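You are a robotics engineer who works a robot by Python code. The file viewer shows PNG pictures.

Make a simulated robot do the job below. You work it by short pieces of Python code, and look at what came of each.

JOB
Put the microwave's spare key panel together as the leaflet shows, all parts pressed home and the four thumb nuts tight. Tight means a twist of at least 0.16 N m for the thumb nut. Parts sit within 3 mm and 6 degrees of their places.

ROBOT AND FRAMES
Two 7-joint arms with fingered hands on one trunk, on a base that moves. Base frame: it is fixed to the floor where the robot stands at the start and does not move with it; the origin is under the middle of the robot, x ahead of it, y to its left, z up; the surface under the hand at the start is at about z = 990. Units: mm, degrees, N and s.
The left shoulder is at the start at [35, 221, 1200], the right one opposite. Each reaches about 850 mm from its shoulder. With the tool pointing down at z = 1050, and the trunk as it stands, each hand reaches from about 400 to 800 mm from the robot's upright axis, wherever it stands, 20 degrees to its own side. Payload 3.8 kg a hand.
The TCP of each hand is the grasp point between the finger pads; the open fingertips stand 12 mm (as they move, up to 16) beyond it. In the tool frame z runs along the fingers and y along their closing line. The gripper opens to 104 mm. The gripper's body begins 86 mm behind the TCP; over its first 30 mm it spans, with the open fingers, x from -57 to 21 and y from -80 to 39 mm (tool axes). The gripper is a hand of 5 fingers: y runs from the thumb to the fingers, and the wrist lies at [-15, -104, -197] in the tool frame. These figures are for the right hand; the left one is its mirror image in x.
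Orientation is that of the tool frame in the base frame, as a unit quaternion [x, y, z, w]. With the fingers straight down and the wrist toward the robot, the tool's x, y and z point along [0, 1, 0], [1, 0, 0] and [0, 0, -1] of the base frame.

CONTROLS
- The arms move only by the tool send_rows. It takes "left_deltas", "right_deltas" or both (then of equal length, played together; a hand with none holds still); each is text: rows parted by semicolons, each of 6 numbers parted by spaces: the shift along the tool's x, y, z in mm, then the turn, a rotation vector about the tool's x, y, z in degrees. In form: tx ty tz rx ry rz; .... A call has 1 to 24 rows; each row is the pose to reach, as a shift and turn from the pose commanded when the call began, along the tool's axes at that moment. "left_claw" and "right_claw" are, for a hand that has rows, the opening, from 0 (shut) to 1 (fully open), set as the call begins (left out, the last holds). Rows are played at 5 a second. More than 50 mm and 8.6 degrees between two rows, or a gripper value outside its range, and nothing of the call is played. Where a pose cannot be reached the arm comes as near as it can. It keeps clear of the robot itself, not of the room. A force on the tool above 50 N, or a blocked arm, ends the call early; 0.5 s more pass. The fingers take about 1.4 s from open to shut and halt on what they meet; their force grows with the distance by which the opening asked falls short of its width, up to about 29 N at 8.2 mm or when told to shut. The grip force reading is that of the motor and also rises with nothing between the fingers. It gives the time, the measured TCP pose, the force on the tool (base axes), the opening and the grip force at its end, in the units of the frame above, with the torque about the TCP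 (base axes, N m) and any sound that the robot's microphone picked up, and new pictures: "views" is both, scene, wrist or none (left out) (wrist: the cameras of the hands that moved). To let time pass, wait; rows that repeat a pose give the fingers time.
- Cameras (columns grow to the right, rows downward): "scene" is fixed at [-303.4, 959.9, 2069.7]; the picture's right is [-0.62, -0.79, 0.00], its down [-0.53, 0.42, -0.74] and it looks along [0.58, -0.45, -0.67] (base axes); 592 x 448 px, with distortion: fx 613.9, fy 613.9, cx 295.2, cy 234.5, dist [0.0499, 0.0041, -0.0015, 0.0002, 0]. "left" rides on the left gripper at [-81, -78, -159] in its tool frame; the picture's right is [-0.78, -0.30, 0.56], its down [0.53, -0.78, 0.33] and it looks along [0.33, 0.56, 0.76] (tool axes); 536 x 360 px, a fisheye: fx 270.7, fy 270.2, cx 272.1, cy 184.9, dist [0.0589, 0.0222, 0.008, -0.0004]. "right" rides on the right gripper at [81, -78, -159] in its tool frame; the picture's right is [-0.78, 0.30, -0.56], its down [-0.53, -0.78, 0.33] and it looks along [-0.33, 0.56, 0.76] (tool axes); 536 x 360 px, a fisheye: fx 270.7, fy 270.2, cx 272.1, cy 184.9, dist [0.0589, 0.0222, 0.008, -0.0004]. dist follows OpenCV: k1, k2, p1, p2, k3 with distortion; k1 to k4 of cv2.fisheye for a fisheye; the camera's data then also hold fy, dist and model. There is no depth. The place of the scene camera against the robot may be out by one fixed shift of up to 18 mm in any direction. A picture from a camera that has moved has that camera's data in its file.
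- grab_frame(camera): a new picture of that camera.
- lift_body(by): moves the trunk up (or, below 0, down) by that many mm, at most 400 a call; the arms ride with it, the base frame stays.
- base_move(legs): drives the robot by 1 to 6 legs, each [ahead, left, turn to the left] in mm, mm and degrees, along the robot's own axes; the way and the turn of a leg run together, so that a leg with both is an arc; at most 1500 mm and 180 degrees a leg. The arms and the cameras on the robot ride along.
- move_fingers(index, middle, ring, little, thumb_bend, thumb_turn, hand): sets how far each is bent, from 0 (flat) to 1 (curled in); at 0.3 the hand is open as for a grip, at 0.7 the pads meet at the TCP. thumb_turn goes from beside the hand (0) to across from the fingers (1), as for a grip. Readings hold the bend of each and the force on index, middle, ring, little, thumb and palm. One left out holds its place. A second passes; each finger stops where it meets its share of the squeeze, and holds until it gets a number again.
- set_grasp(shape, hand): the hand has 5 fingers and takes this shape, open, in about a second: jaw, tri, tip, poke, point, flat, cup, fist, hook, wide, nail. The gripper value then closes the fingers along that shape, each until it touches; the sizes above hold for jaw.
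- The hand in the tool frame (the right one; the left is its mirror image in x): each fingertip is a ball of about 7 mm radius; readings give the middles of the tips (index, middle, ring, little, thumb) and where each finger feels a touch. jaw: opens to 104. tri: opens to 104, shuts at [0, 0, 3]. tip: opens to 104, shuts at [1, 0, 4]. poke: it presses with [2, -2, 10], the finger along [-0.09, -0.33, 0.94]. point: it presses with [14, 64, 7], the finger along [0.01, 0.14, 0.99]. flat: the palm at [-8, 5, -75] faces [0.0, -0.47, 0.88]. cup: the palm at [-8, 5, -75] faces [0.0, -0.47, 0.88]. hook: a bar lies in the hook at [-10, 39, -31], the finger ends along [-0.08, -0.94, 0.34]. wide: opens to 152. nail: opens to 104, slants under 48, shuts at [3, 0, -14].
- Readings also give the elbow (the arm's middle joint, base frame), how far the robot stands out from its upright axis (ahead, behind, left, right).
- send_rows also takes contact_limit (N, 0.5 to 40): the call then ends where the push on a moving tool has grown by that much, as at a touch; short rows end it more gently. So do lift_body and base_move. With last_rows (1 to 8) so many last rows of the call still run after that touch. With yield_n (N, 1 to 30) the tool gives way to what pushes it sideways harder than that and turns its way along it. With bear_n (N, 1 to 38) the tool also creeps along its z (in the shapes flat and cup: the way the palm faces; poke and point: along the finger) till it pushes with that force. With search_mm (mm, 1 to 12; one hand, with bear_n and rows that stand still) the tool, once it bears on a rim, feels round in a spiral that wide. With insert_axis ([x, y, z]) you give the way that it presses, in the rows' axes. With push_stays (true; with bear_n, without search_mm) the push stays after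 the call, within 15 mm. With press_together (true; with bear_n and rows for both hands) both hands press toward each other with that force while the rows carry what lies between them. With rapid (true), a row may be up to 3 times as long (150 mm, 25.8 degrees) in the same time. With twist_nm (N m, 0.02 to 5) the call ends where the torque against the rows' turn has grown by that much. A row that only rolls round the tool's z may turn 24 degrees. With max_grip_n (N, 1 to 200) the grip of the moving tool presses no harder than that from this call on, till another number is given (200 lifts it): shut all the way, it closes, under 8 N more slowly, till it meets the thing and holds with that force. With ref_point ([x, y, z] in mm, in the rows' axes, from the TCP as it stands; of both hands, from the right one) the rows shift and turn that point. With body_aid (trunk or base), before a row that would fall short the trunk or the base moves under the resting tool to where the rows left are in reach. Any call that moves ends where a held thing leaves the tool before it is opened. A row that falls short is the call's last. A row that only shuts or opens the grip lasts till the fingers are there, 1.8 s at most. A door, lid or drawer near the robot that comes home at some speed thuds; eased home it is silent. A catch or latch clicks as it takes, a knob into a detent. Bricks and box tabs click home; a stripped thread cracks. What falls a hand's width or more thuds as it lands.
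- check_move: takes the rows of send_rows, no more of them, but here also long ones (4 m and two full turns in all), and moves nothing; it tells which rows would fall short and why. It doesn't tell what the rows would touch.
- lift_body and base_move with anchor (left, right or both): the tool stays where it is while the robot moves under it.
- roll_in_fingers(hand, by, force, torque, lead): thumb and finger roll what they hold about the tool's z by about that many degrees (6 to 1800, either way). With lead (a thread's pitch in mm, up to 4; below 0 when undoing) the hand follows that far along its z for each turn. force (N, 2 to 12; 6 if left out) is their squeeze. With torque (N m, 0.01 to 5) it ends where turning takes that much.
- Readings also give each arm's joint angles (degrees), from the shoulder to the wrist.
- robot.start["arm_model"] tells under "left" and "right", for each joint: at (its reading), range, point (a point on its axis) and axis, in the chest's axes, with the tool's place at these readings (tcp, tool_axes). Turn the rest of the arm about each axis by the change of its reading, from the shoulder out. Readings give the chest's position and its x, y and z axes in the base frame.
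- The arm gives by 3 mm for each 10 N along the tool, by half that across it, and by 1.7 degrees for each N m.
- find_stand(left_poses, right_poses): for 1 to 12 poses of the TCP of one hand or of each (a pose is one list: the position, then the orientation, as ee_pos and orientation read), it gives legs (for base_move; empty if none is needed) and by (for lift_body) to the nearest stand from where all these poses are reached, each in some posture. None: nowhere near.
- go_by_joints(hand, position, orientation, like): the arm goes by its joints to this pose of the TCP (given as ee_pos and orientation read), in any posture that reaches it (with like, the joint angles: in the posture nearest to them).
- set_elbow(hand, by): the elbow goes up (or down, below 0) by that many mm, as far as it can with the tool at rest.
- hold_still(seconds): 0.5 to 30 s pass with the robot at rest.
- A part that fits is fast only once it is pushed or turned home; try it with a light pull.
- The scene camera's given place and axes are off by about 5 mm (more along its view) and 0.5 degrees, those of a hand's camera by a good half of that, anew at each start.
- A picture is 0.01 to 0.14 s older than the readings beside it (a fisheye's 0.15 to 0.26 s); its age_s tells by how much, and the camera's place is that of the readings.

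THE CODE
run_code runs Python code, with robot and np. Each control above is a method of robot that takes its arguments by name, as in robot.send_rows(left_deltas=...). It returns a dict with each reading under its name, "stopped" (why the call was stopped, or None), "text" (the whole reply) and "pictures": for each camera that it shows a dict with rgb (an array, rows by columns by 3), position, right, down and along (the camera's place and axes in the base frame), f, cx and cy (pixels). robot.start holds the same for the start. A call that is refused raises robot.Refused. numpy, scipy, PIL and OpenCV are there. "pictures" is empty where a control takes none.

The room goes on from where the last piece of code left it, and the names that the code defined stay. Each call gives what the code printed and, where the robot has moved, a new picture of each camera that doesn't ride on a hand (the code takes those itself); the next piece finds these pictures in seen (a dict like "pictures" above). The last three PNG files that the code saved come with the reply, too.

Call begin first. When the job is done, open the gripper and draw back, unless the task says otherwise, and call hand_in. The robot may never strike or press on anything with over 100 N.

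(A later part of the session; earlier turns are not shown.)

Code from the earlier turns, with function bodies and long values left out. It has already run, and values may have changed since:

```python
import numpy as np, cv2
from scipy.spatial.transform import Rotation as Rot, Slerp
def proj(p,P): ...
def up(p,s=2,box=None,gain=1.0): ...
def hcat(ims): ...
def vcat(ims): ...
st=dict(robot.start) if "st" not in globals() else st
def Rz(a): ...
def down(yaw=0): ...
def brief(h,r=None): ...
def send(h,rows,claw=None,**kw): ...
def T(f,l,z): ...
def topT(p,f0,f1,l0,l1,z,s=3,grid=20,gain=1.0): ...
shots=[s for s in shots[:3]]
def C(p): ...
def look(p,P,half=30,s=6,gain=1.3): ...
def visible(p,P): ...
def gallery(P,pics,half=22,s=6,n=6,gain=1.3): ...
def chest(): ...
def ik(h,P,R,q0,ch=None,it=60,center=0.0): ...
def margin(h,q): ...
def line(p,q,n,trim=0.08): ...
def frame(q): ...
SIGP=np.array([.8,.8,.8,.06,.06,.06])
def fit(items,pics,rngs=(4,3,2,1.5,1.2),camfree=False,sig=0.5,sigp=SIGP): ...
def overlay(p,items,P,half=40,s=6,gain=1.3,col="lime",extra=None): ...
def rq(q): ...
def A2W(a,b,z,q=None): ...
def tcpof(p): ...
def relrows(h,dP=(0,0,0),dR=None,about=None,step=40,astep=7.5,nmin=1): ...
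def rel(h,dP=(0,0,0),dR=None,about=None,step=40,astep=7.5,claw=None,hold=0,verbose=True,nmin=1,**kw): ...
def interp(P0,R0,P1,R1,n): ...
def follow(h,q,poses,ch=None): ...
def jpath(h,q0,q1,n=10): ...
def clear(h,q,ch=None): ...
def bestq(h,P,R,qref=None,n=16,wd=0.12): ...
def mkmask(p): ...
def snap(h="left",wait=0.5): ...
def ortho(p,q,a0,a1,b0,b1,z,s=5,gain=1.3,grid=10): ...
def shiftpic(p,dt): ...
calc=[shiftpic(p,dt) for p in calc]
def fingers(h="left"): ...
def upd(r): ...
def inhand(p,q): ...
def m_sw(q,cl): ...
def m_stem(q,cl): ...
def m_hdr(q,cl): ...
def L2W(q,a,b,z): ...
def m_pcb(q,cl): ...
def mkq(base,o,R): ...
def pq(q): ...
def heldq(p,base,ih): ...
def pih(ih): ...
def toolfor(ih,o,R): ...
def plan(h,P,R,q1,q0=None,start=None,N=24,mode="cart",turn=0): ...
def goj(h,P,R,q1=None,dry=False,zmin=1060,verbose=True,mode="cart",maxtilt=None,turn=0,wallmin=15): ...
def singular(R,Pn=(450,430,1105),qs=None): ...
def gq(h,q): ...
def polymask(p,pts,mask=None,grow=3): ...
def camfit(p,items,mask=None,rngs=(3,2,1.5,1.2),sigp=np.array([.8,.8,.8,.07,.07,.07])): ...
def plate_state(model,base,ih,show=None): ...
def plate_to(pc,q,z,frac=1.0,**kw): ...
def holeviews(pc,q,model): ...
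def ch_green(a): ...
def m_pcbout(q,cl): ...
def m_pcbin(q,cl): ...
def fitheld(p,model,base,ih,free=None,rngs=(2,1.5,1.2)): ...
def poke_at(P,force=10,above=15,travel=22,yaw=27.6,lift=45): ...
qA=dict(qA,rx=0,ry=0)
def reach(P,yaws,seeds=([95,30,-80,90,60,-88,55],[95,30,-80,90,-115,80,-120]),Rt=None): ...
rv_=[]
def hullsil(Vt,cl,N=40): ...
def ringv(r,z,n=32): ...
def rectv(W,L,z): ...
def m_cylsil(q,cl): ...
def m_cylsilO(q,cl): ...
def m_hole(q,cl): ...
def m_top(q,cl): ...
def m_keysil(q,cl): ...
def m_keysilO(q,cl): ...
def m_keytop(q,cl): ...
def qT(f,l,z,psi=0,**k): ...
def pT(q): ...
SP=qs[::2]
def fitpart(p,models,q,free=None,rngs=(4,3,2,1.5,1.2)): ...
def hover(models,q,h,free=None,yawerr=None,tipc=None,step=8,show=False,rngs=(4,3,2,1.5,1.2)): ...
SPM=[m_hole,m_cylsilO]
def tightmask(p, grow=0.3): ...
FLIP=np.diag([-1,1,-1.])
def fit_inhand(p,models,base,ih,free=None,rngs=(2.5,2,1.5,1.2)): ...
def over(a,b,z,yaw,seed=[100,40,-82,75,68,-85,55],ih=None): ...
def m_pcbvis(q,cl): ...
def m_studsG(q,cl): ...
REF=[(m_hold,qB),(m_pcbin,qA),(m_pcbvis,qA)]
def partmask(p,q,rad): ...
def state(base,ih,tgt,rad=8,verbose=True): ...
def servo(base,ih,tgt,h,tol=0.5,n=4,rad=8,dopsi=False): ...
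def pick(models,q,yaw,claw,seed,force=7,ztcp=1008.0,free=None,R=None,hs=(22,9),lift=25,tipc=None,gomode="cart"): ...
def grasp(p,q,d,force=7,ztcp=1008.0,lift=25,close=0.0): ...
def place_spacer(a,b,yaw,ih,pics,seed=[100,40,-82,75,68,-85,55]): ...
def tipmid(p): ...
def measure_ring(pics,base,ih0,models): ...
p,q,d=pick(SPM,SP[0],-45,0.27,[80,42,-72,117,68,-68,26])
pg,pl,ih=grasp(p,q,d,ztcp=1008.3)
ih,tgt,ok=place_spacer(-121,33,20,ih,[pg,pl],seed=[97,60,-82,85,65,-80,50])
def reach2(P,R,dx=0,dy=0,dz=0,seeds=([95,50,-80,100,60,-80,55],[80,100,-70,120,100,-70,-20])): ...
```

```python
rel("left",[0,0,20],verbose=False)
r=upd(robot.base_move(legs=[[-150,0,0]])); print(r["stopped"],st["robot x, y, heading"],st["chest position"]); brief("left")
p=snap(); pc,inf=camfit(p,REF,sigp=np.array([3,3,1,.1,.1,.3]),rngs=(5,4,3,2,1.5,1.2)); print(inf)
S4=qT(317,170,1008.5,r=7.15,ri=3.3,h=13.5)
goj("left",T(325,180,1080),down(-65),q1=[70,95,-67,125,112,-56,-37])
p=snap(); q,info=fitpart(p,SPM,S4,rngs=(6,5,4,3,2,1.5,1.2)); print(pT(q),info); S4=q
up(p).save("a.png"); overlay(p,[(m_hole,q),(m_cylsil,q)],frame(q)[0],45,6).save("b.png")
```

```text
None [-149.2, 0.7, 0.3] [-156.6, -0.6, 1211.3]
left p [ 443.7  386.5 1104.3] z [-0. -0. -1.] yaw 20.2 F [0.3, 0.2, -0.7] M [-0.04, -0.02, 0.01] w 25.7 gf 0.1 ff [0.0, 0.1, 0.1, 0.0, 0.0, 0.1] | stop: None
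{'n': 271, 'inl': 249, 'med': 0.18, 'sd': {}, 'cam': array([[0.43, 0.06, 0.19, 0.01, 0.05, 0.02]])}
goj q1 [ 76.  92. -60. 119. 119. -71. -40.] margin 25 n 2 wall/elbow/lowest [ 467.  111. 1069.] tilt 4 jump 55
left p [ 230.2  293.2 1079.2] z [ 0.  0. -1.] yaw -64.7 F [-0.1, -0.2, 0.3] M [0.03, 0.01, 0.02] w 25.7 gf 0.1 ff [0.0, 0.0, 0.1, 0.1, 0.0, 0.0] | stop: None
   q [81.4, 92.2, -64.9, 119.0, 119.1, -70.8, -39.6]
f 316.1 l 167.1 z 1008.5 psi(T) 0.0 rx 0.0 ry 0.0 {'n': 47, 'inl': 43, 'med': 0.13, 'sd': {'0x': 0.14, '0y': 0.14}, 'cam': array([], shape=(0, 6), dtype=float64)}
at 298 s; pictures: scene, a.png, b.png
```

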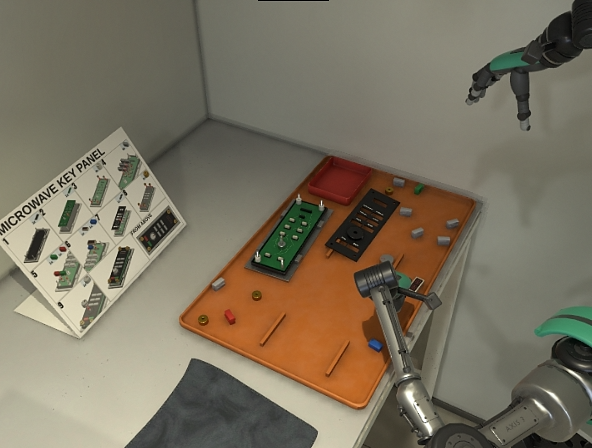

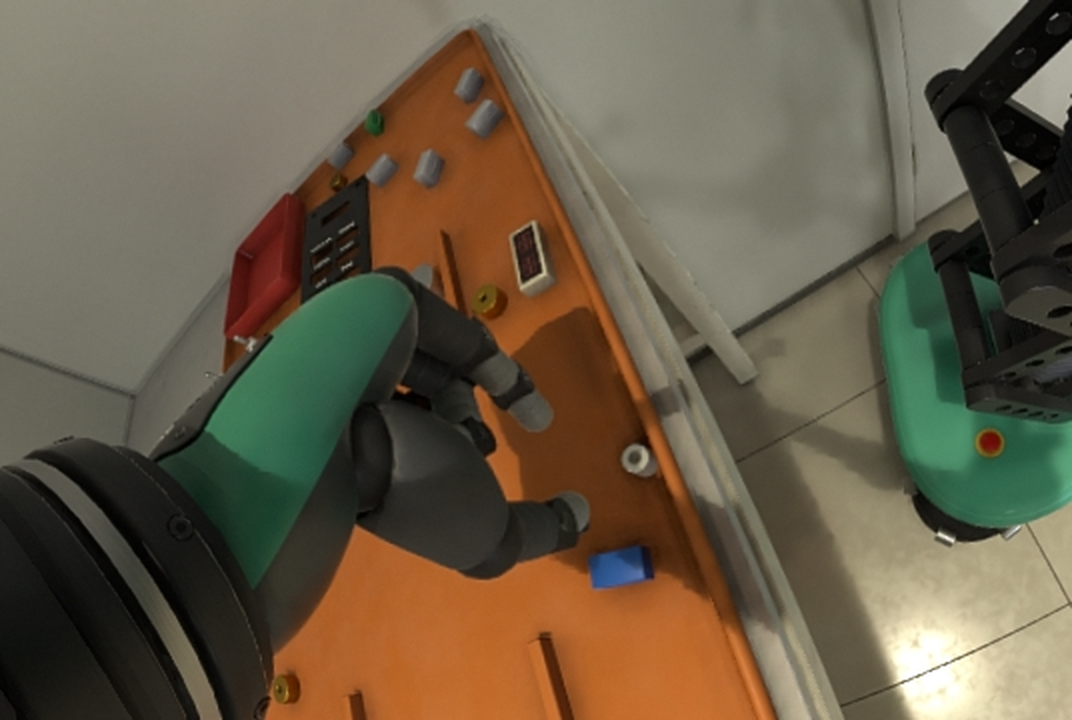

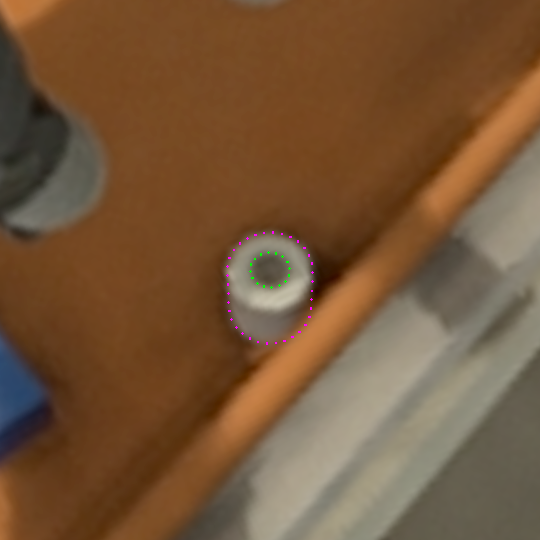

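```python
p,q,d=pick(SPM,S4,-65,0.27,[76,92,-60,119,119,-71,-40])
q["z"]=1009
pg,pl,ih=grasp(p,q,d,ztcp=1008.5)
assert min(st["left_finger forces"][0],st["left_finger forces"][4])>2
rel("left",[0,0,45],step=25,verbose=False)
ih,tgt,ok=place_spacer(-121,-33,10,ih,[pg,pl],seed=[90,43,-70,61,62,-70,25])
```

```text
goj q1 [ 75.  92. -61. 122. 118. -68. -38.] margin 22 n 1 wall/elbow/lowest [ 479.  122. 1057.] tilt 0 jump 6
left p [ 227.8  276.5 1067.7] z [-0. -0. -1.] yaw -64.7 F [-0.2, -0.2, 0.9] M [0.01, -0.01, -0.02] w 25.7 gf 0.0 ff [0.0, 0.0, 0.1, 0.0, 0.1, 0.0] | stop: None
   q [80.2, 91.8, -65.6, 121.6, 117.4, -68.2, -37.4]
  part f 317.0 l 166.5 z 1008.5 psi(T) 0.0 rx 0.0 ry 0.0 inl 41 / 47 pinch off [-0.6  0.  35.7]
  part f 316.3 l 167.5 z 1008.5 psi(T) 0.0 rx 0.0 ry 0.0 inl 22 / 29 pinch off [ 0.6 -0.5 11.4]
   w 6.1 ff [7.1, 0.0, 0.0, 0.1, 7.1, 0.0] tips [[-0.6, 9.9, 4.7], [8.7, -3.4, -58.5], [-0.7, -14.2, 3.6]] touch [[-0.4, 5.2, 4.5], None, None, None, [-0.1, -8.0, 3.1]] meanF [0.04, 0.08, -0.21]
  grasp z 1007.7 ih0 (array([-0.41, -0.89, -1.27]), array([ -0.1 ,   0.15, -87.54])) w 6.1 [7.1, 0.0, 0.0, 0.0, 7.2, 0.0]
goj q1 [ 91.  43. -69.  59.  63. -70.  25.] margin 45 n 2 wall/elbow/lowest [ 417.  101. 1066.] tilt 2 jump 53
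left p [ 538.1  354.8 1077.3] z [ 0. -0. -1.] yaw 9.8 F [0.2, 0.3, 0.9] M [0.04, 0.02, -0.02] w 5.9 gf 6.4 ff [6.9, 0.0, 0.1, 0.0, 7.0, 0.0] | stop: None
   q [89.0, 42.5, -66.1, 59.2, 61.1, -70.7, 24.1]
  inhand (array([-0.24, -2.  , -1.23]), array([-0.15, -0.02,  0.  ])) 43 53
  inhand (array([-0.15, -1.91, -1.18]), array([ 1.3 , -0.79, -0.  ])) 47 53
  inhand (array([-0.59, -1.73, -1.19]), array([ 1.32, -0.24, -0.  ])) 49 56
  err a,b,z [ 0.93 -0.76 19.44] psi -17.8 rx -0.4 ry 0.4 | cam [ 0.3 -0.3  0.2] 223 / 266 F [0.22, -0.15, -0.15]
  err a,b,z [-1.11  1.1   1.57] psi -17.8 rx -0.4 ry 0.3 | cam [-0.1 -0.7  0.1] 228 / 269 F [0.01, 0.1, -0.19]
  err a,b,z [-0.36  0.56  0.78] psi -17.8 rx -0.4 ry 0.3 | cam [0.2 0.3 0.2] 220 / 265 F [0.08, -0.16, -0.37]
  err a,b,z [-0.26 -0.12  2.55] psi -17.8 rx -0.5 ry 0.3 | cam [ 0.3 -0.1  0.1] 220 / 265 F [0.05, 0.11, 0.05]
  err a,b,z [ 0.63  0.01 -6.25] psi -17.9 rx -0.5 ry 0.4 | cam [ 1.3 -0.4  0.5] 217 / 259 F [-0.01, 0.26, 0.25]
left p [ 538.2  353.8 1027.7] z [ 0. -0. -1.] yaw 9.8 F [-0.1, 0.1, 0.8] M [0.0, 0.0, 0.02] w 5.7 gf 6.8 ff [8.0, 0.1, 0.1, 0.1, 7.3, 0.0] | stop: stopped in row 23 (left hand): the force on the tool changed by as much as was asked; the commanded pose now lies on the row's line, as far along as the tool got
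  err a,b,z [  0.71  -0.46 -29.48] psi -17.9 rx -0.4 ry 0.2 | cam [0.3 0.2 0.8] 196 / 238 F [0.14, 0.42, 0.95]
   w 5.7 ff [8.5, 0.0, 0.0, 0.0, 7.1, 0.0] tips [[-0.6, 9.9, 4.7], [9.4, -2.2, -59.5], [0.5, -14.1, 3.3]] touch [[-1.9, 6.7, 5.0], None, None, None, [-0.6, -7.9, 3.4]] meanF [0.14, 0.42, 0.95]
bottom 1015.5190841550026
ok True
at 330 s; pictures: scene, a.png
```

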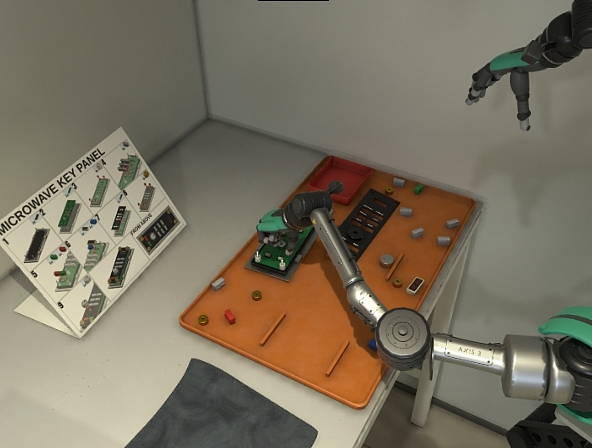

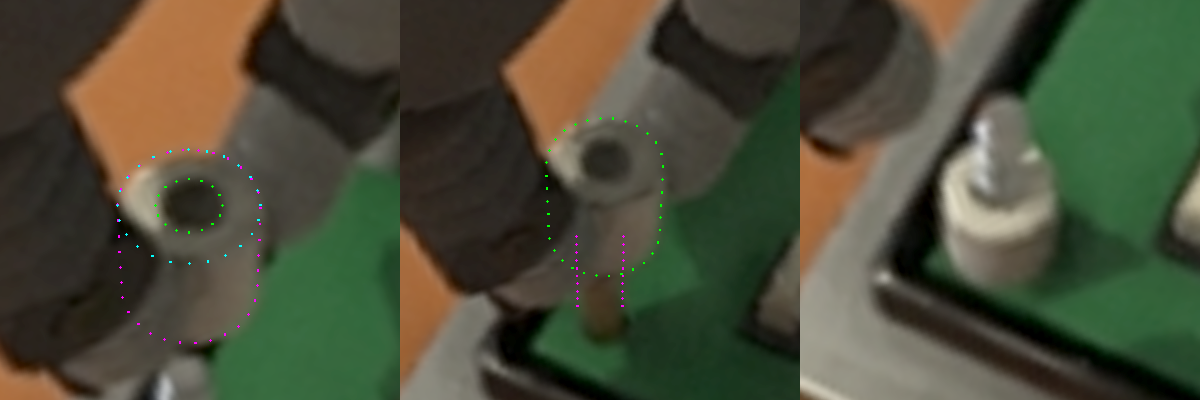

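```python
near=[]
goj("left",T(420,80,1085),down(-20),q1=[80,70,-70,115,68,-66,30]); near.append(snap())
goj("left",T(400,20,1085),down(20),q1=[100,50,-90,115,60,-88,85]); near.append(snap())
goj("left",T(390,-150,1085),down(-20),q1=[90,30,-80,100,60,-80,50]); near.append(snap())
KB=dict(W=12,L=28,W2=15,L2=29,h=20,h2=9)
KEY={"K2":qT(454,-229,1015,10,**KB),"K3":qT(396.5,-166.5,1015,60,**KB),"K4":qT(328,-169,1015,22,**KB),"K5":qT(521,-342,1015,2,**KB),"green":qT(460,-341,1015,85,**KB)}
kp=rv_+[near[2],calc[9]]
topT(near[2],290,500,-380,-60,1015,s=4).save("a.png")
topT(near[1],290,470,-120,100,1008,s=4).save("b.png")
gallery(frame(KEY["K3"])[0]-[0,0,8],kp+shots[-60:],half=22,s=7,n=5).save("c.png")
```

```text
goj q1 [ 85.  69. -66. 113.  78. -71.  24.] margin 31 n 2 wall/elbow/lowest [ 398.   98. 1074.] tilt 2 jump 41
left p [ 354.4  235.9 1083.8] z [-0.  0. -1.] yaw -19.8 F [0.4, -0.9, 0.0] M [0.0, 0.02, 0.01] w 27.9 gf 0.0 ff [0.1, 0.0, 0.0, 0.0, 0.1, 0.1] | stop: None
   q [82.4, 68.0, -63.2, 112.9, 76.9, -72.0, 24.2]
goj q1 [104.  51. -88. 114.  63. -91.  81.] margin 24 n 2 wall/elbow/lowest [ 302.   97. 1068.] tilt 4 jump 55
left p [ 362.1  174.4 1086. ] z [-0.  0. -1.] yaw 20.0 F [-1.2, -0.5, -0.3] M [0.04, 0.01, -0.03] w 27.9 gf 0.0 ff [0.1, 0.1, 0.0, 0.0, 0.1, 0.1] | stop: None
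   q [99.1, 50.6, -83.0, 113.7, 60.2, -92.8, 79.7]
goj q1 [ 92.  28. -76.  91.  64. -76.  43.] margin 39 n 1 wall/elbow/lowest [ 168.  113. 1074.] tilt 1 jump 37
left p [ 417.    12.3 1084.8] z [-0.  0. -1.] yaw -20.4 F [-0.1, 0.6, 0.0] M [-0.04, -0.03, -0.03] w 27.9 gf 0.0 ff [0.0, 0.0, 0.1, 0.0, 0.0, 0.0] | stop: None
   q [91.5, 27.4, -73.9, 91.4, 62.5, -77.2, 42.3]
at 338 s; pictures: scene, a.png, b.png, c.png
```

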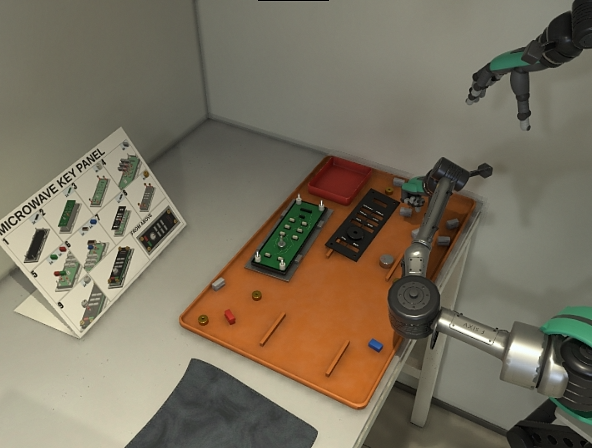

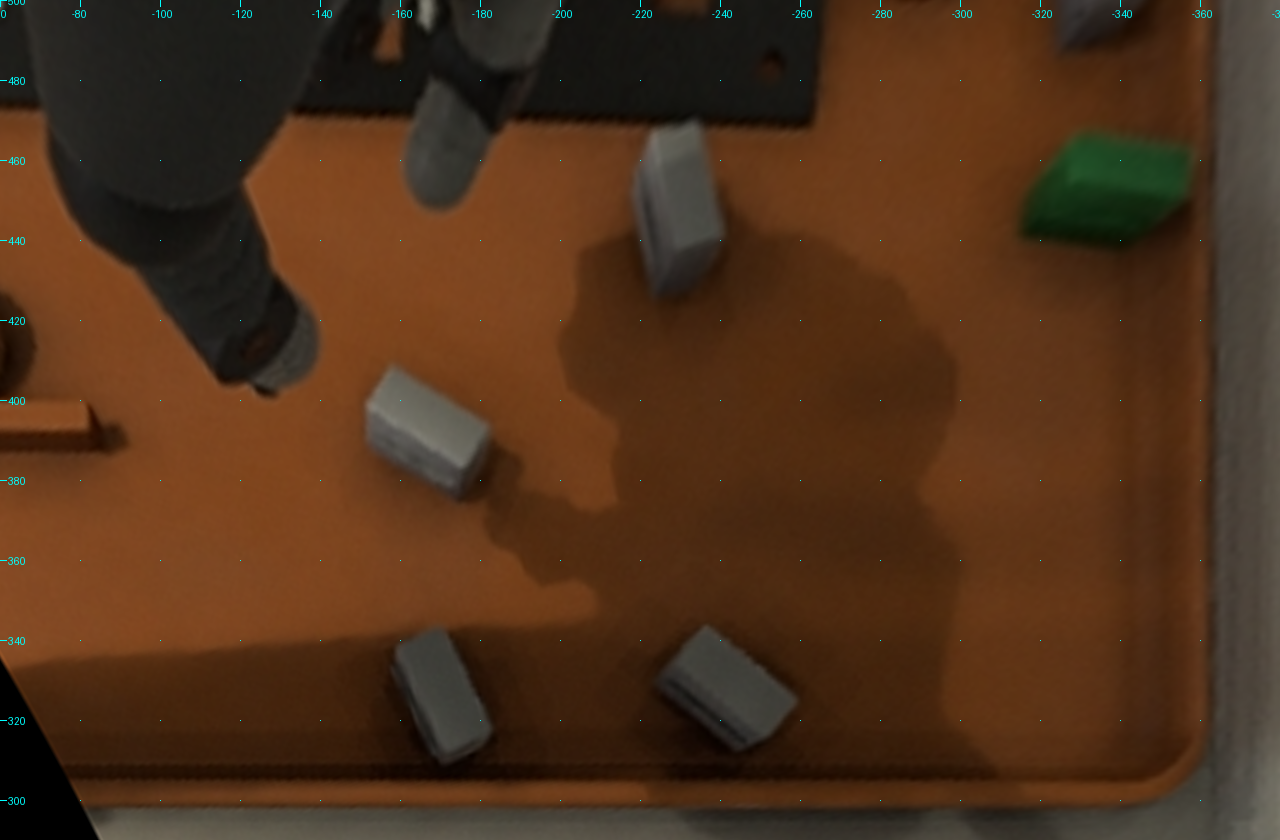

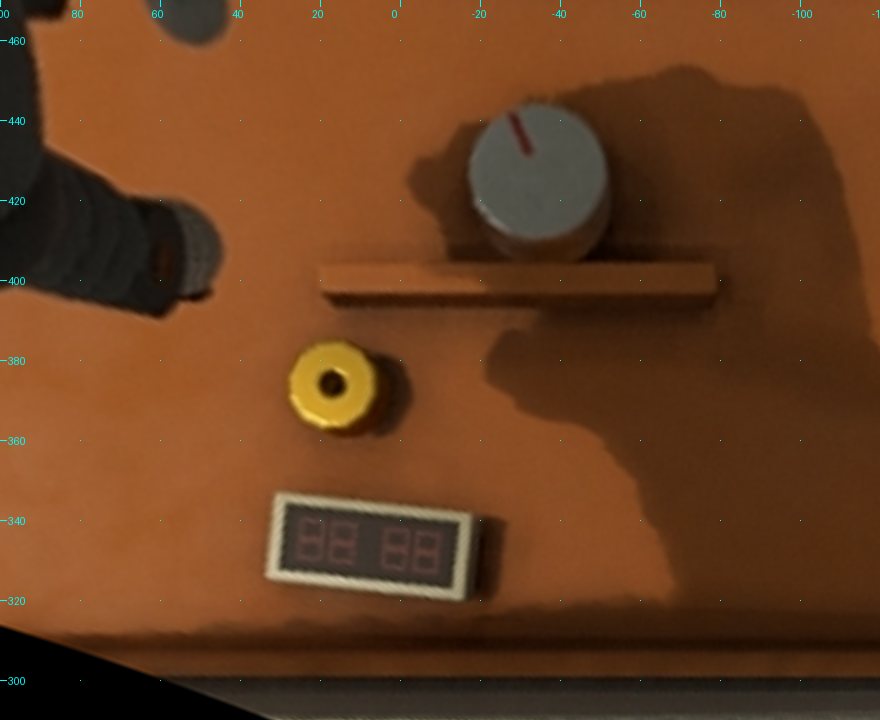

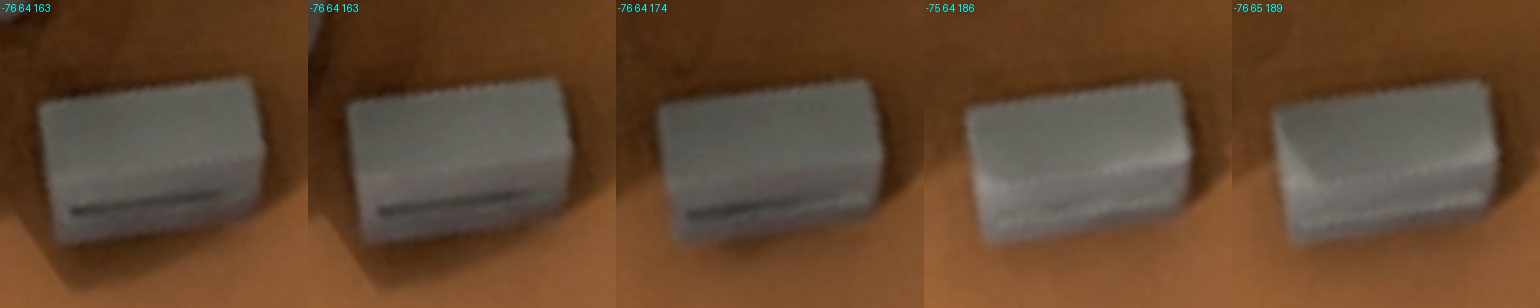

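```python
KB=dict(W=13,L=30,W2=15,L2=30,h=19,h2=8)
KEY={"K2":qT(454,-230,1014,10,**KB),"K3":qT(396.5,-166.5,1014,60,**KB),"K4":qT(327.5,-170,1014,24,**KB),"K6":qT(328.5,-242,1014,50,**KB),"K5":qT(520,-343,1014,2,**KB),"green":qT(459,-343,1014,85,**KB)}
P3=frame(KEY["K3"])[0]
cand=[p for p in shots[-90:] if "mask" in p and p["mask"][tuple(np.clip(proj(p,P3),0,[535,359]).astype(int)[::-1])]>0 and np.linalg.norm(p["position"]-P3)<215]
print(len(cand))
kp=rv_+[near[2]]+cand[::3]
its=[]
for k in ("K2","K3","K4","K6"): its.append((m_keysilO,KEY[k],dict(x=3,y=3,psi=5)))
qs,kp,info=fit(its,kp,camfree=True,rngs=(4,3,2.5,2,1.5))
for k,q in zip(("K2","K3","K4","K6"),qs): KEY[k]=q
its=[(m_keysilO,KEY[k],dict(x=3,y=3,z=2,psi=5,W=2,L=2,W2=2,L2=2,h=3,h2=3)) for k in ("K2","K3","K4","K6")]
qs,kp2,info=fit(its,kp,camfree=True,rngs=(2,1.5,1.2),sigp=SIGP*.5)
for q in qs: print(pT(q),rq({k:q[k] for k in KB}))
print(info["inl"],info["n"],info["med"])
vcat([hcat([overlay(p,[(m_keysil,q),(m_keytop,q)],frame(q)[0]-[0,0,8],22,7) for p in [p for p in kp2 if visible(p,frame(q)[0])][:5]]) for q in qs[:2]]).save("a.png")
```

```text
7
f 455.2 l -231.5 z 1014.7 psi(T) 12.0 rx 0.0 ry 0.0 {'W': 12.78, 'L': 29.85, 'W2': 12.9, 'L2': 29.38, 'h': 19.93, 'h2': 7.99}
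f 397.4 l -166.5 z 1014.6 psi(T) 58.4 rx 0.0 ry 0.0 {'W': 11.22, 'L': 30.56, 'W2': 17.07, 'L2': 29.34, 'h': 16.82, 'h2': 6.15}
f 328.6 l -171.2 z 1013.5 psi(T) 25.8 rx 0.0 ry 0.0 {'W': 11.72, 'L': 30.58, 'W2': 16.06, 'L2': 30.01, 'h': 17.78, 'h2': 7.9}
f 329.9 l -243.7 z 1015.1 psi(T) 50.8 rx 0.0 ry 0.0 {'W': 12.5, 'L': 29.39, 'W2': 12.8, 'L2': 29.47, 'h': 19.72, 'h2': 7.4}
1105 1228 0.18
at 338 s; pictures: a.png
```

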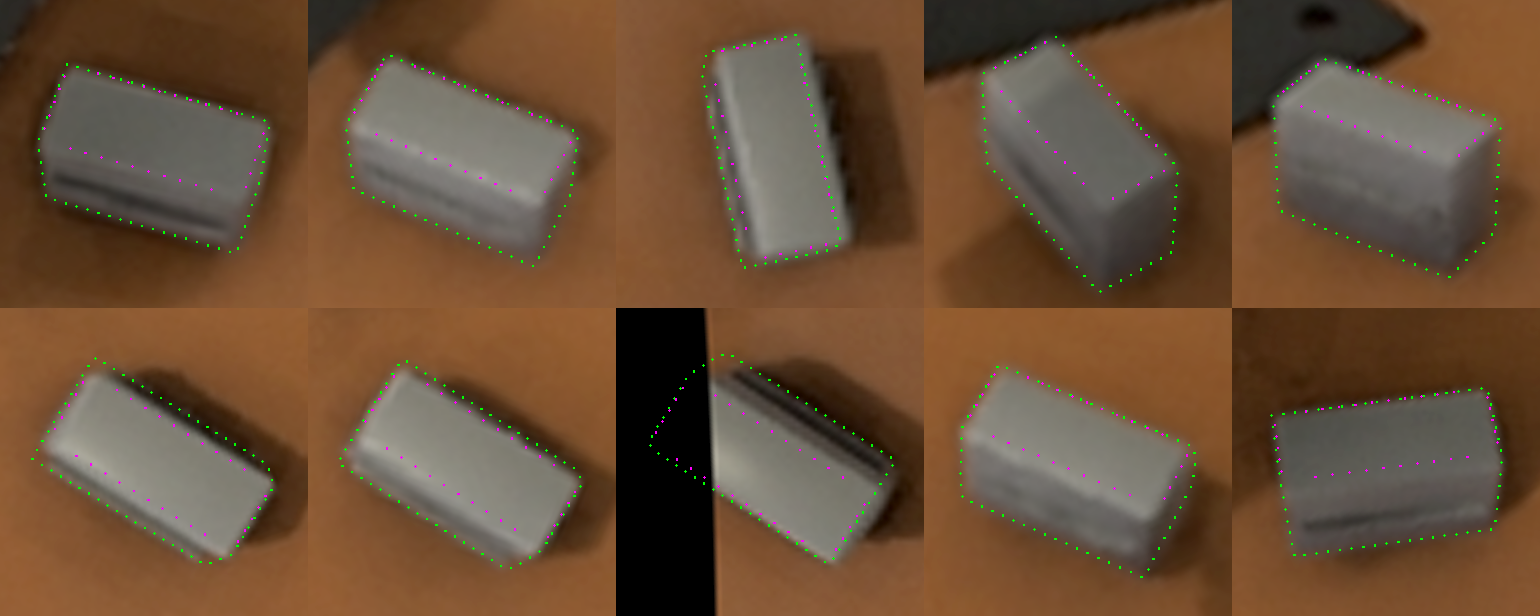

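```python
KB=dict(W=12.9,L=29.8,W2=12.9,L2=29.6,h=20,h2=8,rw=16,rl=26,rz=-12)
def m_keysil(q,cl): return hullsil(np.vstack([rectv(q["W"]-1.4,q["L"]-1.4,0),rectv(q["W"],q["L"],-0.7),rectv(q["rw"],q["rl"],q["rz"]),rectv(q["W2"],q["L2"],-q["h"])]),cl,60)
for k,q in zip(("K2","K3","K4","K6"),qs): KEY[k]=dict(q,**KB); KEY[k]["z"]=1015.0
for k in ("K5","green"): KEY[k].update(KB); KEY[k]["z"]=1015.0
its=[(m_keysilO,KEY[k],dict(x=3,y=3,psi=5,rw=2,rz=2)) for k in ("K2","K3","K4","K6")]+[(m_keysilO,KEY["K5"],dict(x=3,y=3,psi=5)),(m_keysil,KEY["green"],dict(x=3,y=3,psi=5))]
qs,kp2,info=fit(its,kp,camfree=True,rngs=(3,2,1.5,1.2),sigp=SIGP*.5)
for k,q in zip(("K2","K3","K4","K6","K5","green"),qs): print(k,pT(q),q["rw"],q["rz"]); KEY[k]=dict(q,**KB)
r=upd(robot.base_move(legs=[[149,0,0]])); print(r["stopped"],st["robot x, y, heading"],st["chest position"]); brief("left")
KM=[m_keysilO]
q=KEY["K2"]
p,q,d=pick(KM,q,q["psi"]-90,0.27,[85,25,-70,95,80,-72,5],free=dict(x=3,y=3,psi=3))
overlay(p,[(m_keysil,q),(m_keytop,q)],frame(q)[0],45,7).save("a.png")
```

```text
K2 f 455.2 l -231.7 z 1015.0 psi(T) 11.7 rx 0.0 ry 0.0 16.43588972953817 -11.769305721728601
K3 f 396.9 l -166.3 z 1015.0 psi(T) 58.3 rx 0.0 ry 0.0 17.468409370323958 -11.026045949602205
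K4 f 328.4 l -170.4 z 1015.0 psi(T) 25.8 rx 0.0 ry 0.0 17.59915069333419 -10.352577490102872
K6 f 330.1 l -244.1 z 1015.0 psi(T) 51.2 rx 0.0 ry 0.0 16.393069827472917 -13.181305459242948
K5 f 521.6 l -344.2 z 1015.0 psi(T) 3.2 rx 0.0 ry 0.0 16 -12
green f 460.3 l -343.9 z 1015.0 psi(T) 83.6 rx 0.0 ry 0.0 16 -12
None [-4.7, 3.8, 0.5] [-10.4, 1.1, 1211.6]
left p [ 564.9   16.  1085.8] z [ 0.  0. -1.] yaw -20.0 F [0.4, -0.2, 0.9] M [0.01, 0.02, -0.02] w 27.9 gf 0.1 ff [0.1, 0.1, 0.0, 0.1, 0.0, 0.1] | stop: None
goj q1 [ 86.  26. -69.  94.  77. -70.   9.] margin 45 n 1 wall/elbow/lowest [  78.   78. 1057.] tilt 2 jump 33
left p [ 509.5  -37.8 1067.2] z [ 0. -0. -1.] yaw -55.7 F [-0.7, -0.6, -0.7] M [0.03, -0.03, 0.01] w 27.9 gf 0.1 ff [0.0, 0.0, 0.1, 0.0, 0.1, 0.0] | stop: None
   q [85.9, 26.4, -69.9, 93.8, 77.3, -69.8, 9.0]
  part f 454.5 l -230.6 z 1015.0 psi(T) 12.5 rx 0.0 ry 0.0 inl 46 / 52 pinch off [ 1.1 -1.2 28. ]
  part f 454.5 l -230.3 z 1015.0 psi(T) 12.7 rx 0.0 ry 0.0 inl 34 / 35 pinch off [ 0.  -0.6 13.2]
at 344 s; pictures: scene, a.png
```

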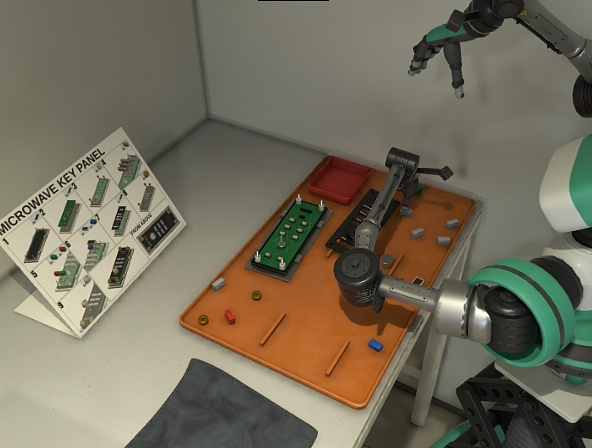

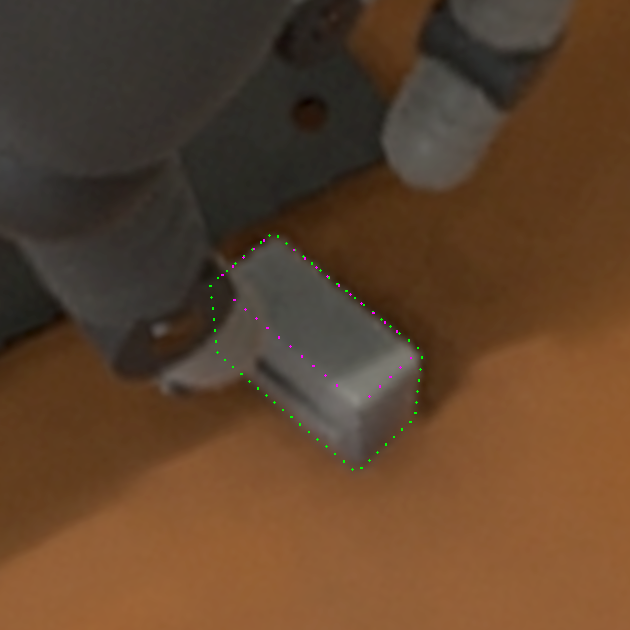

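```python
KB.update(rw=16.8,rz=-11.5)
for k in KEY: KEY[k].update(KB)
q.update(KB)
pg,pl,ih0=grasp(p,q,d,ztcp=1013.5,force=7)
def m_keynear(q,cl):
    # top edges on the camera's side
    W,L=q["W"]-.5,q["L"]-.5; sx=np.sign(cl[0]); sy=np.sign(cl[1])
    return np.vstack([line((sx*W/2,-L/2,-.25),(sx*W/2,L/2,-.25),8,.12),line((-W/2,sy*L/2,-.25),(W/2,sy*L/2,-.25),4,.2)])
KH=[m_keysil]
FREEK=dict(x=1.5,y=1.5,z=.4,psi=2,rx=1.5,ry=1.5)
def ihdesc(ih):
    # key: turn about the tool's axes from the square pose
    R0=np.array([[0,1,0],[1,0,0],[0,0,-1.]])
    R=ih[1] if ih[1][1,0]>0 else ih[1]@Rz(180)
    return ih[0].round(2),np.degrees(Rot.from_matrix(R@R0.T).as_rotvec()).round(1)
ims=[]
for p_ in (pg,pl):
    q_,ih1,info=fit_inhand(p_,KH,KB,ih0,FREEK,rngs=(3,2.5,2,1.5,1.2)); print(ihdesc(ih0),ihdesc(ih1),info["inl"],info["n"],info["sd"])
    ims.append(overlay(p_,[(m_keysil,q_),(m_keytop,q_)],tcpof(p_)[0]-[0,0,5],25,10))
hcat(ims).save("a.png")
```

```text
w 13.2 ff [4.5, 0.0, 0.1, 0.1, 4.1, 0.0] tips [[-1.2, 11.8, 3.5], [7.7, -2.7, -54.9], [-0.2, -11.9, 3.3]] touch [[-0.8, 8.5, 5.6], None, None, None, [-0.3, -7.6, 6.4]] meanF [0.26, 0.66, 2.72]
  grasp z 1013.0 ih0 (array([ 0.44, -0.38, -1.98]), array([  0.15,   0.26, -91.14])) w 13.2 [3.4, 0.1, 0.0, 0.0, 3.1, 0.0]
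(array([ 0.44, -0.38, -1.98]), array([ 0.3,  0.1, -1.1])) (array([-0.39,  0.47, -1.93]), array([-0.6,  0.1,  0.4])) 36 40 {'0x': 0.36, '0y': 0.19, '0z': 0.37, '0psi': 0.82, '0rx': 0.92, '0ry': 1.11}
(array([ 0.44, -0.38, -1.98]), array([ 0.3,  0.1, -1.1])) (array([-0.66,  0.33, -1.91]), array([-0.3, -0.2,  0.2])) 39 41 {'0x': 0.37, '0y': 0.2, '0z': 0.38, '0psi': 0.85, '0rx': 0.87, '0ry': 1.13}
at 352 s; pictures: scene, a.png
```

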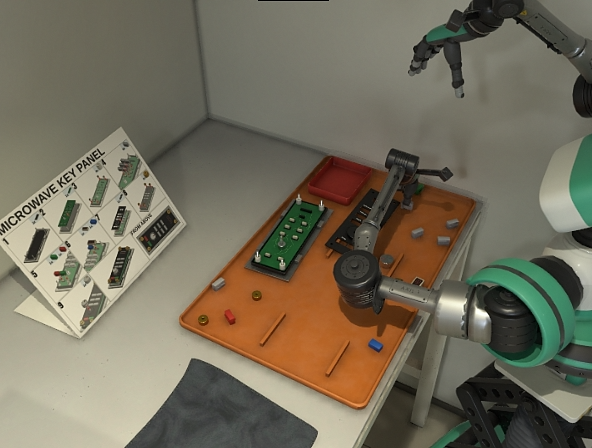

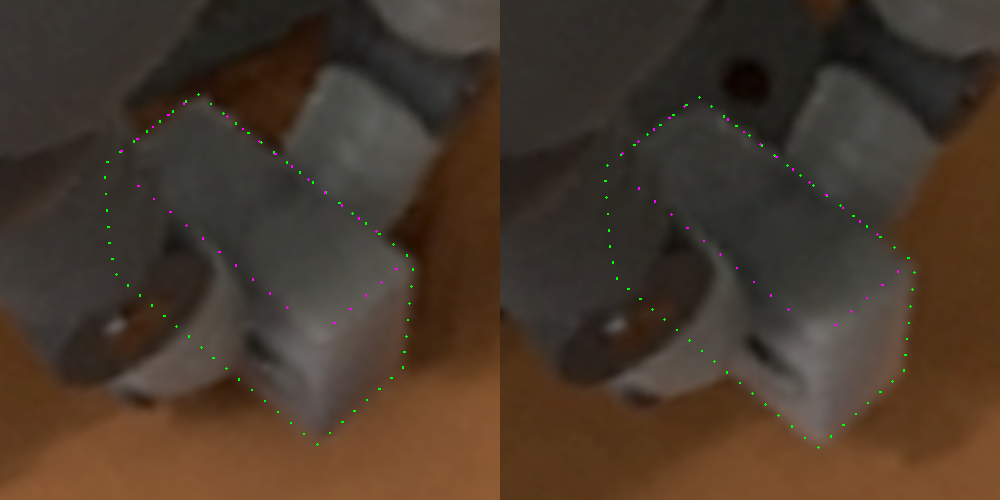

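```python
def avg_ih(out):
    out=[o for o in out if np.linalg.norm(o[0]-out[-1][0])<0.7]
    return np.mean([o[0] for o in out],0),Rot.from_matrix([o[1] for o in out]).mean().as_matrix()
def measure_box(pics,base,ih0,models,free=FREEK):
    out=[]
    Rsq=np.array([[0,1,0],[1,0,0],[0,0,-1.]]); Rsq=Rsq if ih0[1][1,0]>0 else Rsq@Rz(180)
    for p in pics:
        ih=(np.array([ih0[0][0],tipmid(p)[1]+0.4,ih0[0][2]]),Rsq)
        q,ih1,info=fit_inhand(p,models,base,ih,free,rngs=(3,2.5,2,1.5,1.2)); print("  inhand",ihdesc(ih1),info["inl"],info["n"]); out.append(ih1)
    return avg_ih(out)
YK=qA["psi"]-90
rel("left",[0,0,45],step=25,verbose=False)
over(44,17.5,1078,YK,ih=ih0,seed=[92,30,-75,45,110,-72,-55])
p=snap(); ih=measure_box([pg,pl,p],KB,ih0,KH)
im0=overlay(p,[(m_keysil,heldq(p,KB,ih))],tcpof(p)[0]-[0,0,5],25,10)
ZP=1015.7
tgt=A2W(44,17.5,ZP+9.4,qA)
pc,q,bot,e=servo(KB,ih,tgt,12,rad=17,dopsi=True,n=1)
im1=overlay(pc,[(m_keysil,q),(m_stem,qA),(m_pcbin,qA)],tgt,35,7.2,extra=[tgt,bot])
pc,q,bot,e=servo(KB,ih,tgt,2.5,rad=17,dopsi=True)
hcat([im0,im1,overlay(pc,[(m_keysil,q),(m_stem,qA),(m_pcbin,qA)],tgt,35,7.2,extra=[tgt,bot])]).save("a.png"); up(pc).save("b.png")
```

```text
goj q1 [ 96.  29. -76.  37. 109. -79. -56.] margin 35 n 2 wall/elbow/lowest [  79.   86. 1060.] tilt 4 jump 54
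left p [ 657.2  230.5 1076.9] z [ 0.  0. -1.] yaw -62.3 F [-0.4, -0.2, 0.0] M [0.03, 0.02, 0.0] w 13.2 gf 5.6 ff [3.4, 0.1, 0.0, 0.0, 3.1, 0.0] | stop: None
   q [93.1, 28.2, -67.4, 37.3, 101.9, -80.6, -55.2]
  inhand (array([-0.36,  0.48, -1.91]), array([-0.8, -0.1,  0.7])) 36 40
  inhand (array([-0.65,  0.36, -1.89]), array([-0.4, -0.3,  0.5])) 39 41
  inhand (array([-0.46,  0.21, -1.84]), array([-1.3, -0.5,  1.1])) 36 40
  err a,b,z [ 1.92 -0.51 33.35] psi -0.6 rx -0.9 ry -0.2 | cam [1.  0.3 0. ] 158 / 189 F [-0.02, 0.47, 0.08]
  err a,b,z [-0.24 -0.38 10.81] psi -0.1 rx -0.9 ry -0.2 | cam [ 1.  -0.7  0.1] 142 / 178 F [0.07, -0.04, -0.1]
  err a,b,z [-0.5  -0.38 10.88] psi -0.1 rx -0.9 ry -0.2 | cam [ 0.9 -0.6  0.1] 142 / 178 F [0.05, -0.11, -0.52]
  err a,b,z [0.16 0.64 3.59] psi -0.1 rx -0.8 ry -0.1 | cam [ 0.5 -0.9 -0. ] 149 / 172 F [0.09, -0.06, 0.03]
  err a,b,z [-0.67 -0.15  4.  ] psi -0.0 rx -1.0 ry -0.2 | cam [-0.1 -0.8  0.3] 145 / 173 F [0.02, -0.22, -0.02]
  err a,b,z [-0.58  0.09  3.5 ] psi -0.1 rx -1.0 ry -0.2 | cam [-0.2 -1.   0.1] 149 / 170 F [-0.15, 0.2, 0.0]
  err a,b,z [ 1.16 -0.28  2.91] psi -0.1 rx -0.8 ry -0.1 | cam [ 0.6 -1.1  0.3] 146 / 168 F [0.35, -0.46, 0.3]
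at 363 s; pictures: scene, a.png, b.png
```

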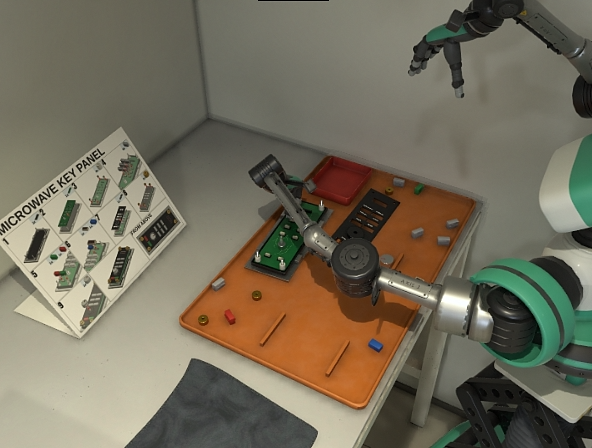

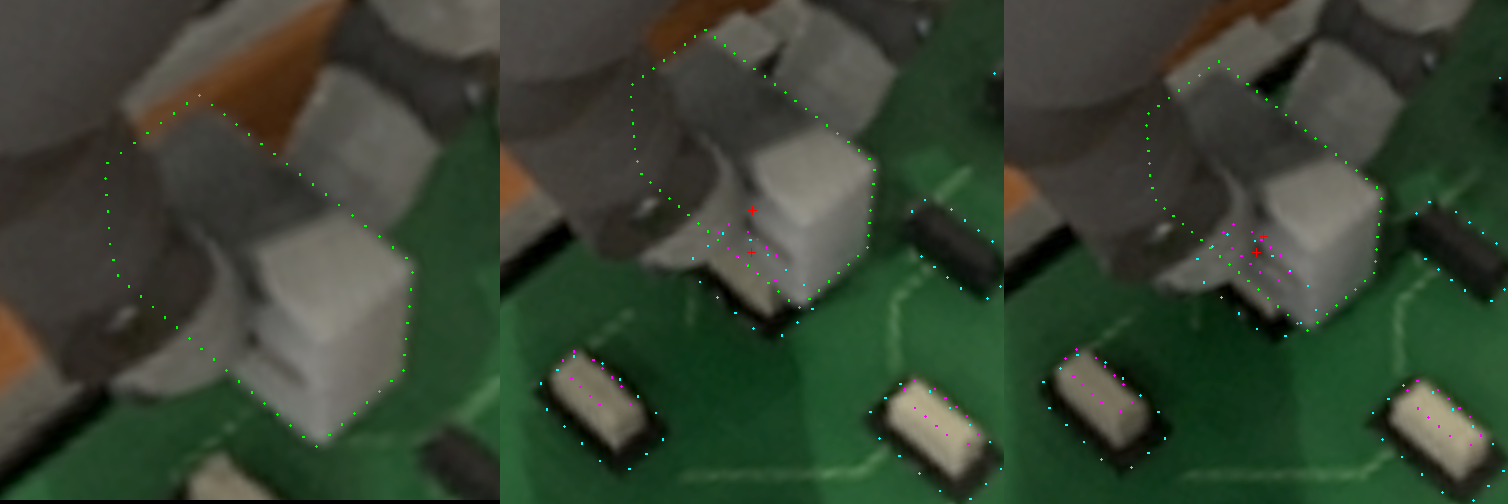

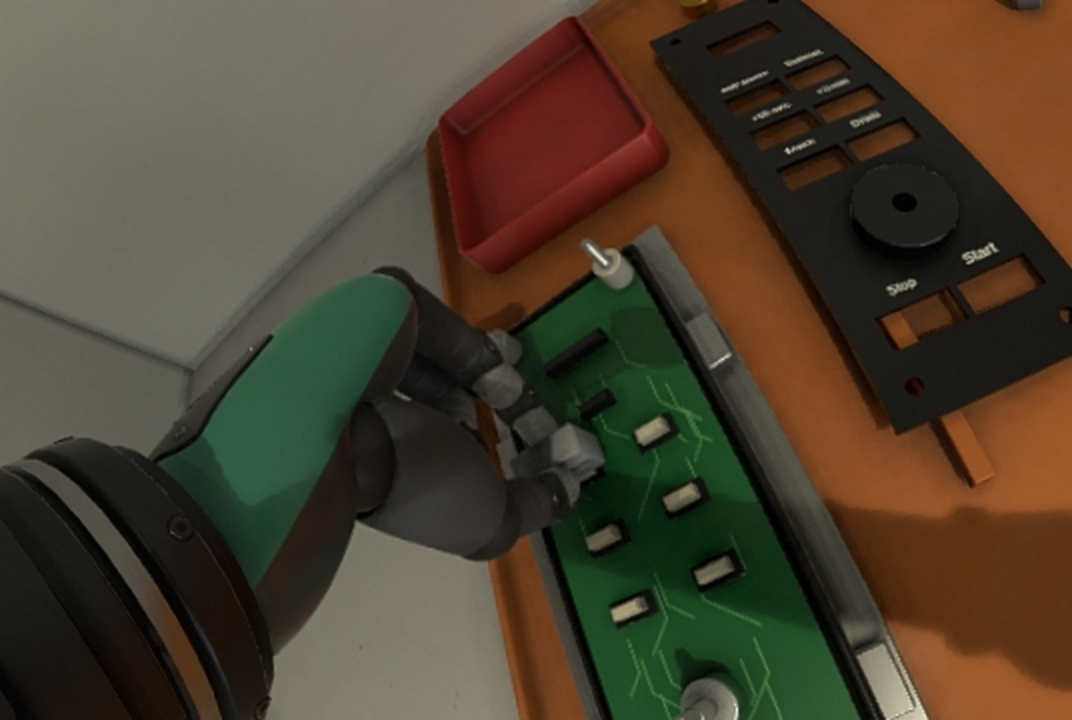

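```python
pc,q,bot,e=servo(KB,ih,tgt,2.5,rad=17,dopsi=True,tol=0.6,n=5)
rel("left",[0,0,-13],step=0.8,contact_limit=3); fingers()
pc,q,bot,e=state(KB,ih,tgt,17)
q2,ih2,info=fit_inhand(pc,KH,KB,ih,dict(x=1,y=1,z=1.5,psi=3,rx=3,ry=3)); print(ihdesc(ih),ihdesc(ih2),"bottom now",L2W(q2,0,0,-20)-tgt)
overlay(pc,[(m_keysil,q),(m_stem,qA),(m_pcbin,qA)],tgt,35,9,extra=[tgt,bot]).save("a.png")
```

```text
err a,b,z [1.21 0.02 3.36] psi -0.1 rx -0.8 ry -0.1 | cam [ 0.7 -0.8  0.4] 143 / 171 F [-0.05, -0.06, 0.23]
  err a,b,z [ 0.04 -0.1   3.13] psi -0.1 rx -0.8 ry -0.1 | cam [ 0.7 -0.8  0.4] 145 / 168 F [-0.36, 0.4, -0.21]
   SOUND: ['heard: snap']
left p [ 658.2  232.1 1036.8] z [ 0.  0. -1.] yaw -61.8 F [0.3, -0.3, 1.1] M [-0.02, -0.04, -0.01] w 12.6 gf 4.8 ff [3.6, 0.0, 0.0, 0.0, 4.6, 0.1] | stop: stopped in row 17 (left hand): the force on the tool changed by as much as was asked; the commanded pose now lies on the row's line, as far along as the tool got
   w 12.6 ff [3.6, 0.0, 0.0, 0.0, 4.6, 0.1] tips [[-1.0, 12.3, 2.9], [7.7, -2.7, -54.9], [-1.5, -12.6, 3.3]] touch [[-0.8, 8.3, 4.4], None, None, None, [-0.8, -6.7, 4.8]] meanF None
  err a,b,z [-0.11  0.07 -6.29] psi -0.1 rx -0.8 ry -0.1 | cam [0.8 0.2 0.3] 147 / 169 F [-0.17, 0.76, 1.25]
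(array([-0.49,  0.35, -1.88]), array([-0.8, -0.3,  0.8])) (array([-0.96, -0.17, -1.94]), array([-2.3,  0.2, -0.2])) bottom now [-0.25 -0.02 -6.21]
at 369 s; pictures: scene, a.png
```

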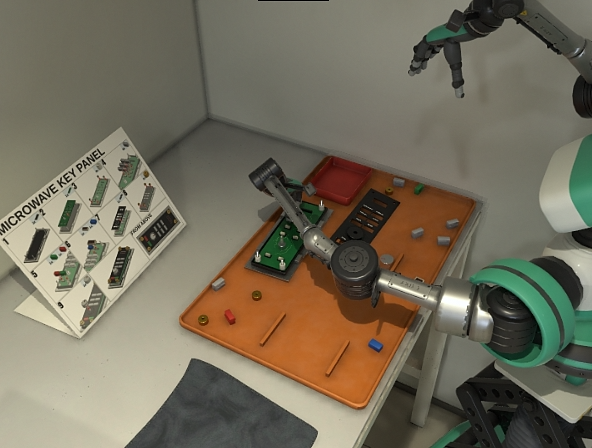

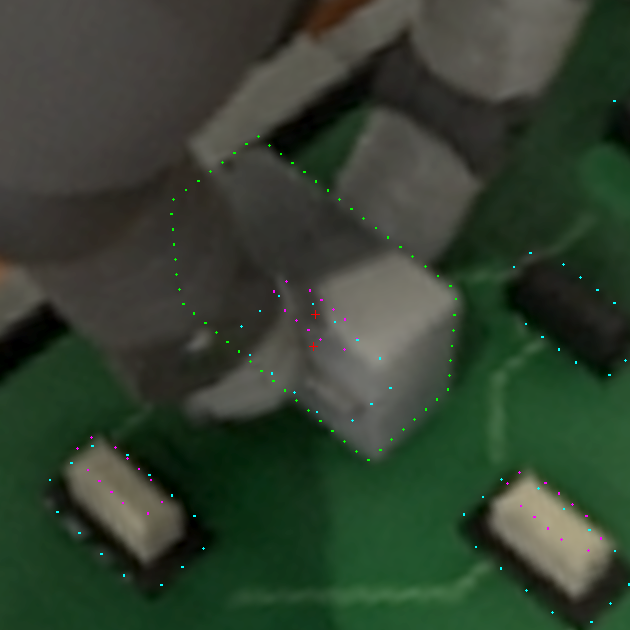

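```python
rel("left",[0,0,-3],step=0.5,contact_limit=5); fingers()
pc,q,bot,e=state(KB,ih,tgt,17)
rel("left",[0,0,1.5],verbose=False)
for c in (0.16,0.2):
    send("left",[[0]*6],claw=c); fingers()
pr=snap()
rel("left",[0,0,40],step=8)
p=snap(); pc,inf=camfit(p,REF)
qk=dict(KB,**dict(zip("xyz",A2W(44,17.5,1038.8,qA))),psi=qA["psi"])
q2,info=fitpart(pc,KH,qk,dict(x=.2,y=.2,z=3,psi=1),rngs=(3,2,1.5,1.2)); print(pq(q2),pq(qk),info["inl"],info["n"])
hcat([look(pr,tgt+[0,0,10],35,8),overlay(pc,[(m_keysil,q2)],tgt,35,8)]).save("a.png")
```

```text
left p [ 657.9  231.7 1036.4] z [ 0. -0. -1.] yaw -61.6 F [0.0, 1.4, 5.9] M [-0.02, 0.0, -0.03] w 12.0 gf 4.9 ff [5.7, 0.0, 0.0, 0.0, 5.8, 0.1] | stop: None
   w 12.0 ff [5.7, 0.0, 0.0, 0.0, 5.8, 0.1] tips [[-0.4, 11.8, 3.6], [7.7, -2.7, -54.9], [0.5, -11.4, 3.5]] touch [[-0.7, 8.1, 6.8], None, None, None, [-0.1, -7.2, 5.1]] meanF None
  err a,b,z [ 0.3  -0.39 -6.78] psi -0.0 rx -0.9 ry -0.3 | cam [ 0.3  0.1 -0.1] 150 / 169 F [0.17, 1.13, 5.9]
   w 14.7 ff [0.2, 0.0, 0.0, 0.1, 0.0, 0.0] tips [[-0.9, 14.4, 3.7], [7.7, -2.7, -54.9], [0.5, -15.3, 3.8]] touch None meanF [-0.59, -0.06, 1.26]
   w 20.5 ff [0.0, 0.0, 0.0, 0.0, 0.0, 0.0] tips [[-1.0, 17.1, 3.9], [7.1, -4.7, -51.0], [0.3, -19.0, 2.7]] touch None meanF [0.08, 0.2, 0.0]
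left p [ 657.8  233.2 1074.6] z [ 0.  0. -1.] yaw -61.6 F [-0.4, 0.0, 0.9] M [-0.01, 0.01, 0.01] w 20.4 gf 0.1 ff [0.0, 0.0, 0.0, 0.0, 0.1, 0.1] | stop: None
{'x': 657.77, 'y': 231.57, 'z': 1037.65, 'psi': 27.99, 'rx': 0, 'ry': 0} {'x': np.float64(657.75), 'y': np.float64(231.62), 'z': np.float64(1038.8), 'psi': 27.6, 'rx': 0, 'ry': 0} 46 46
at 376 s; pictures: scene, a.png
```

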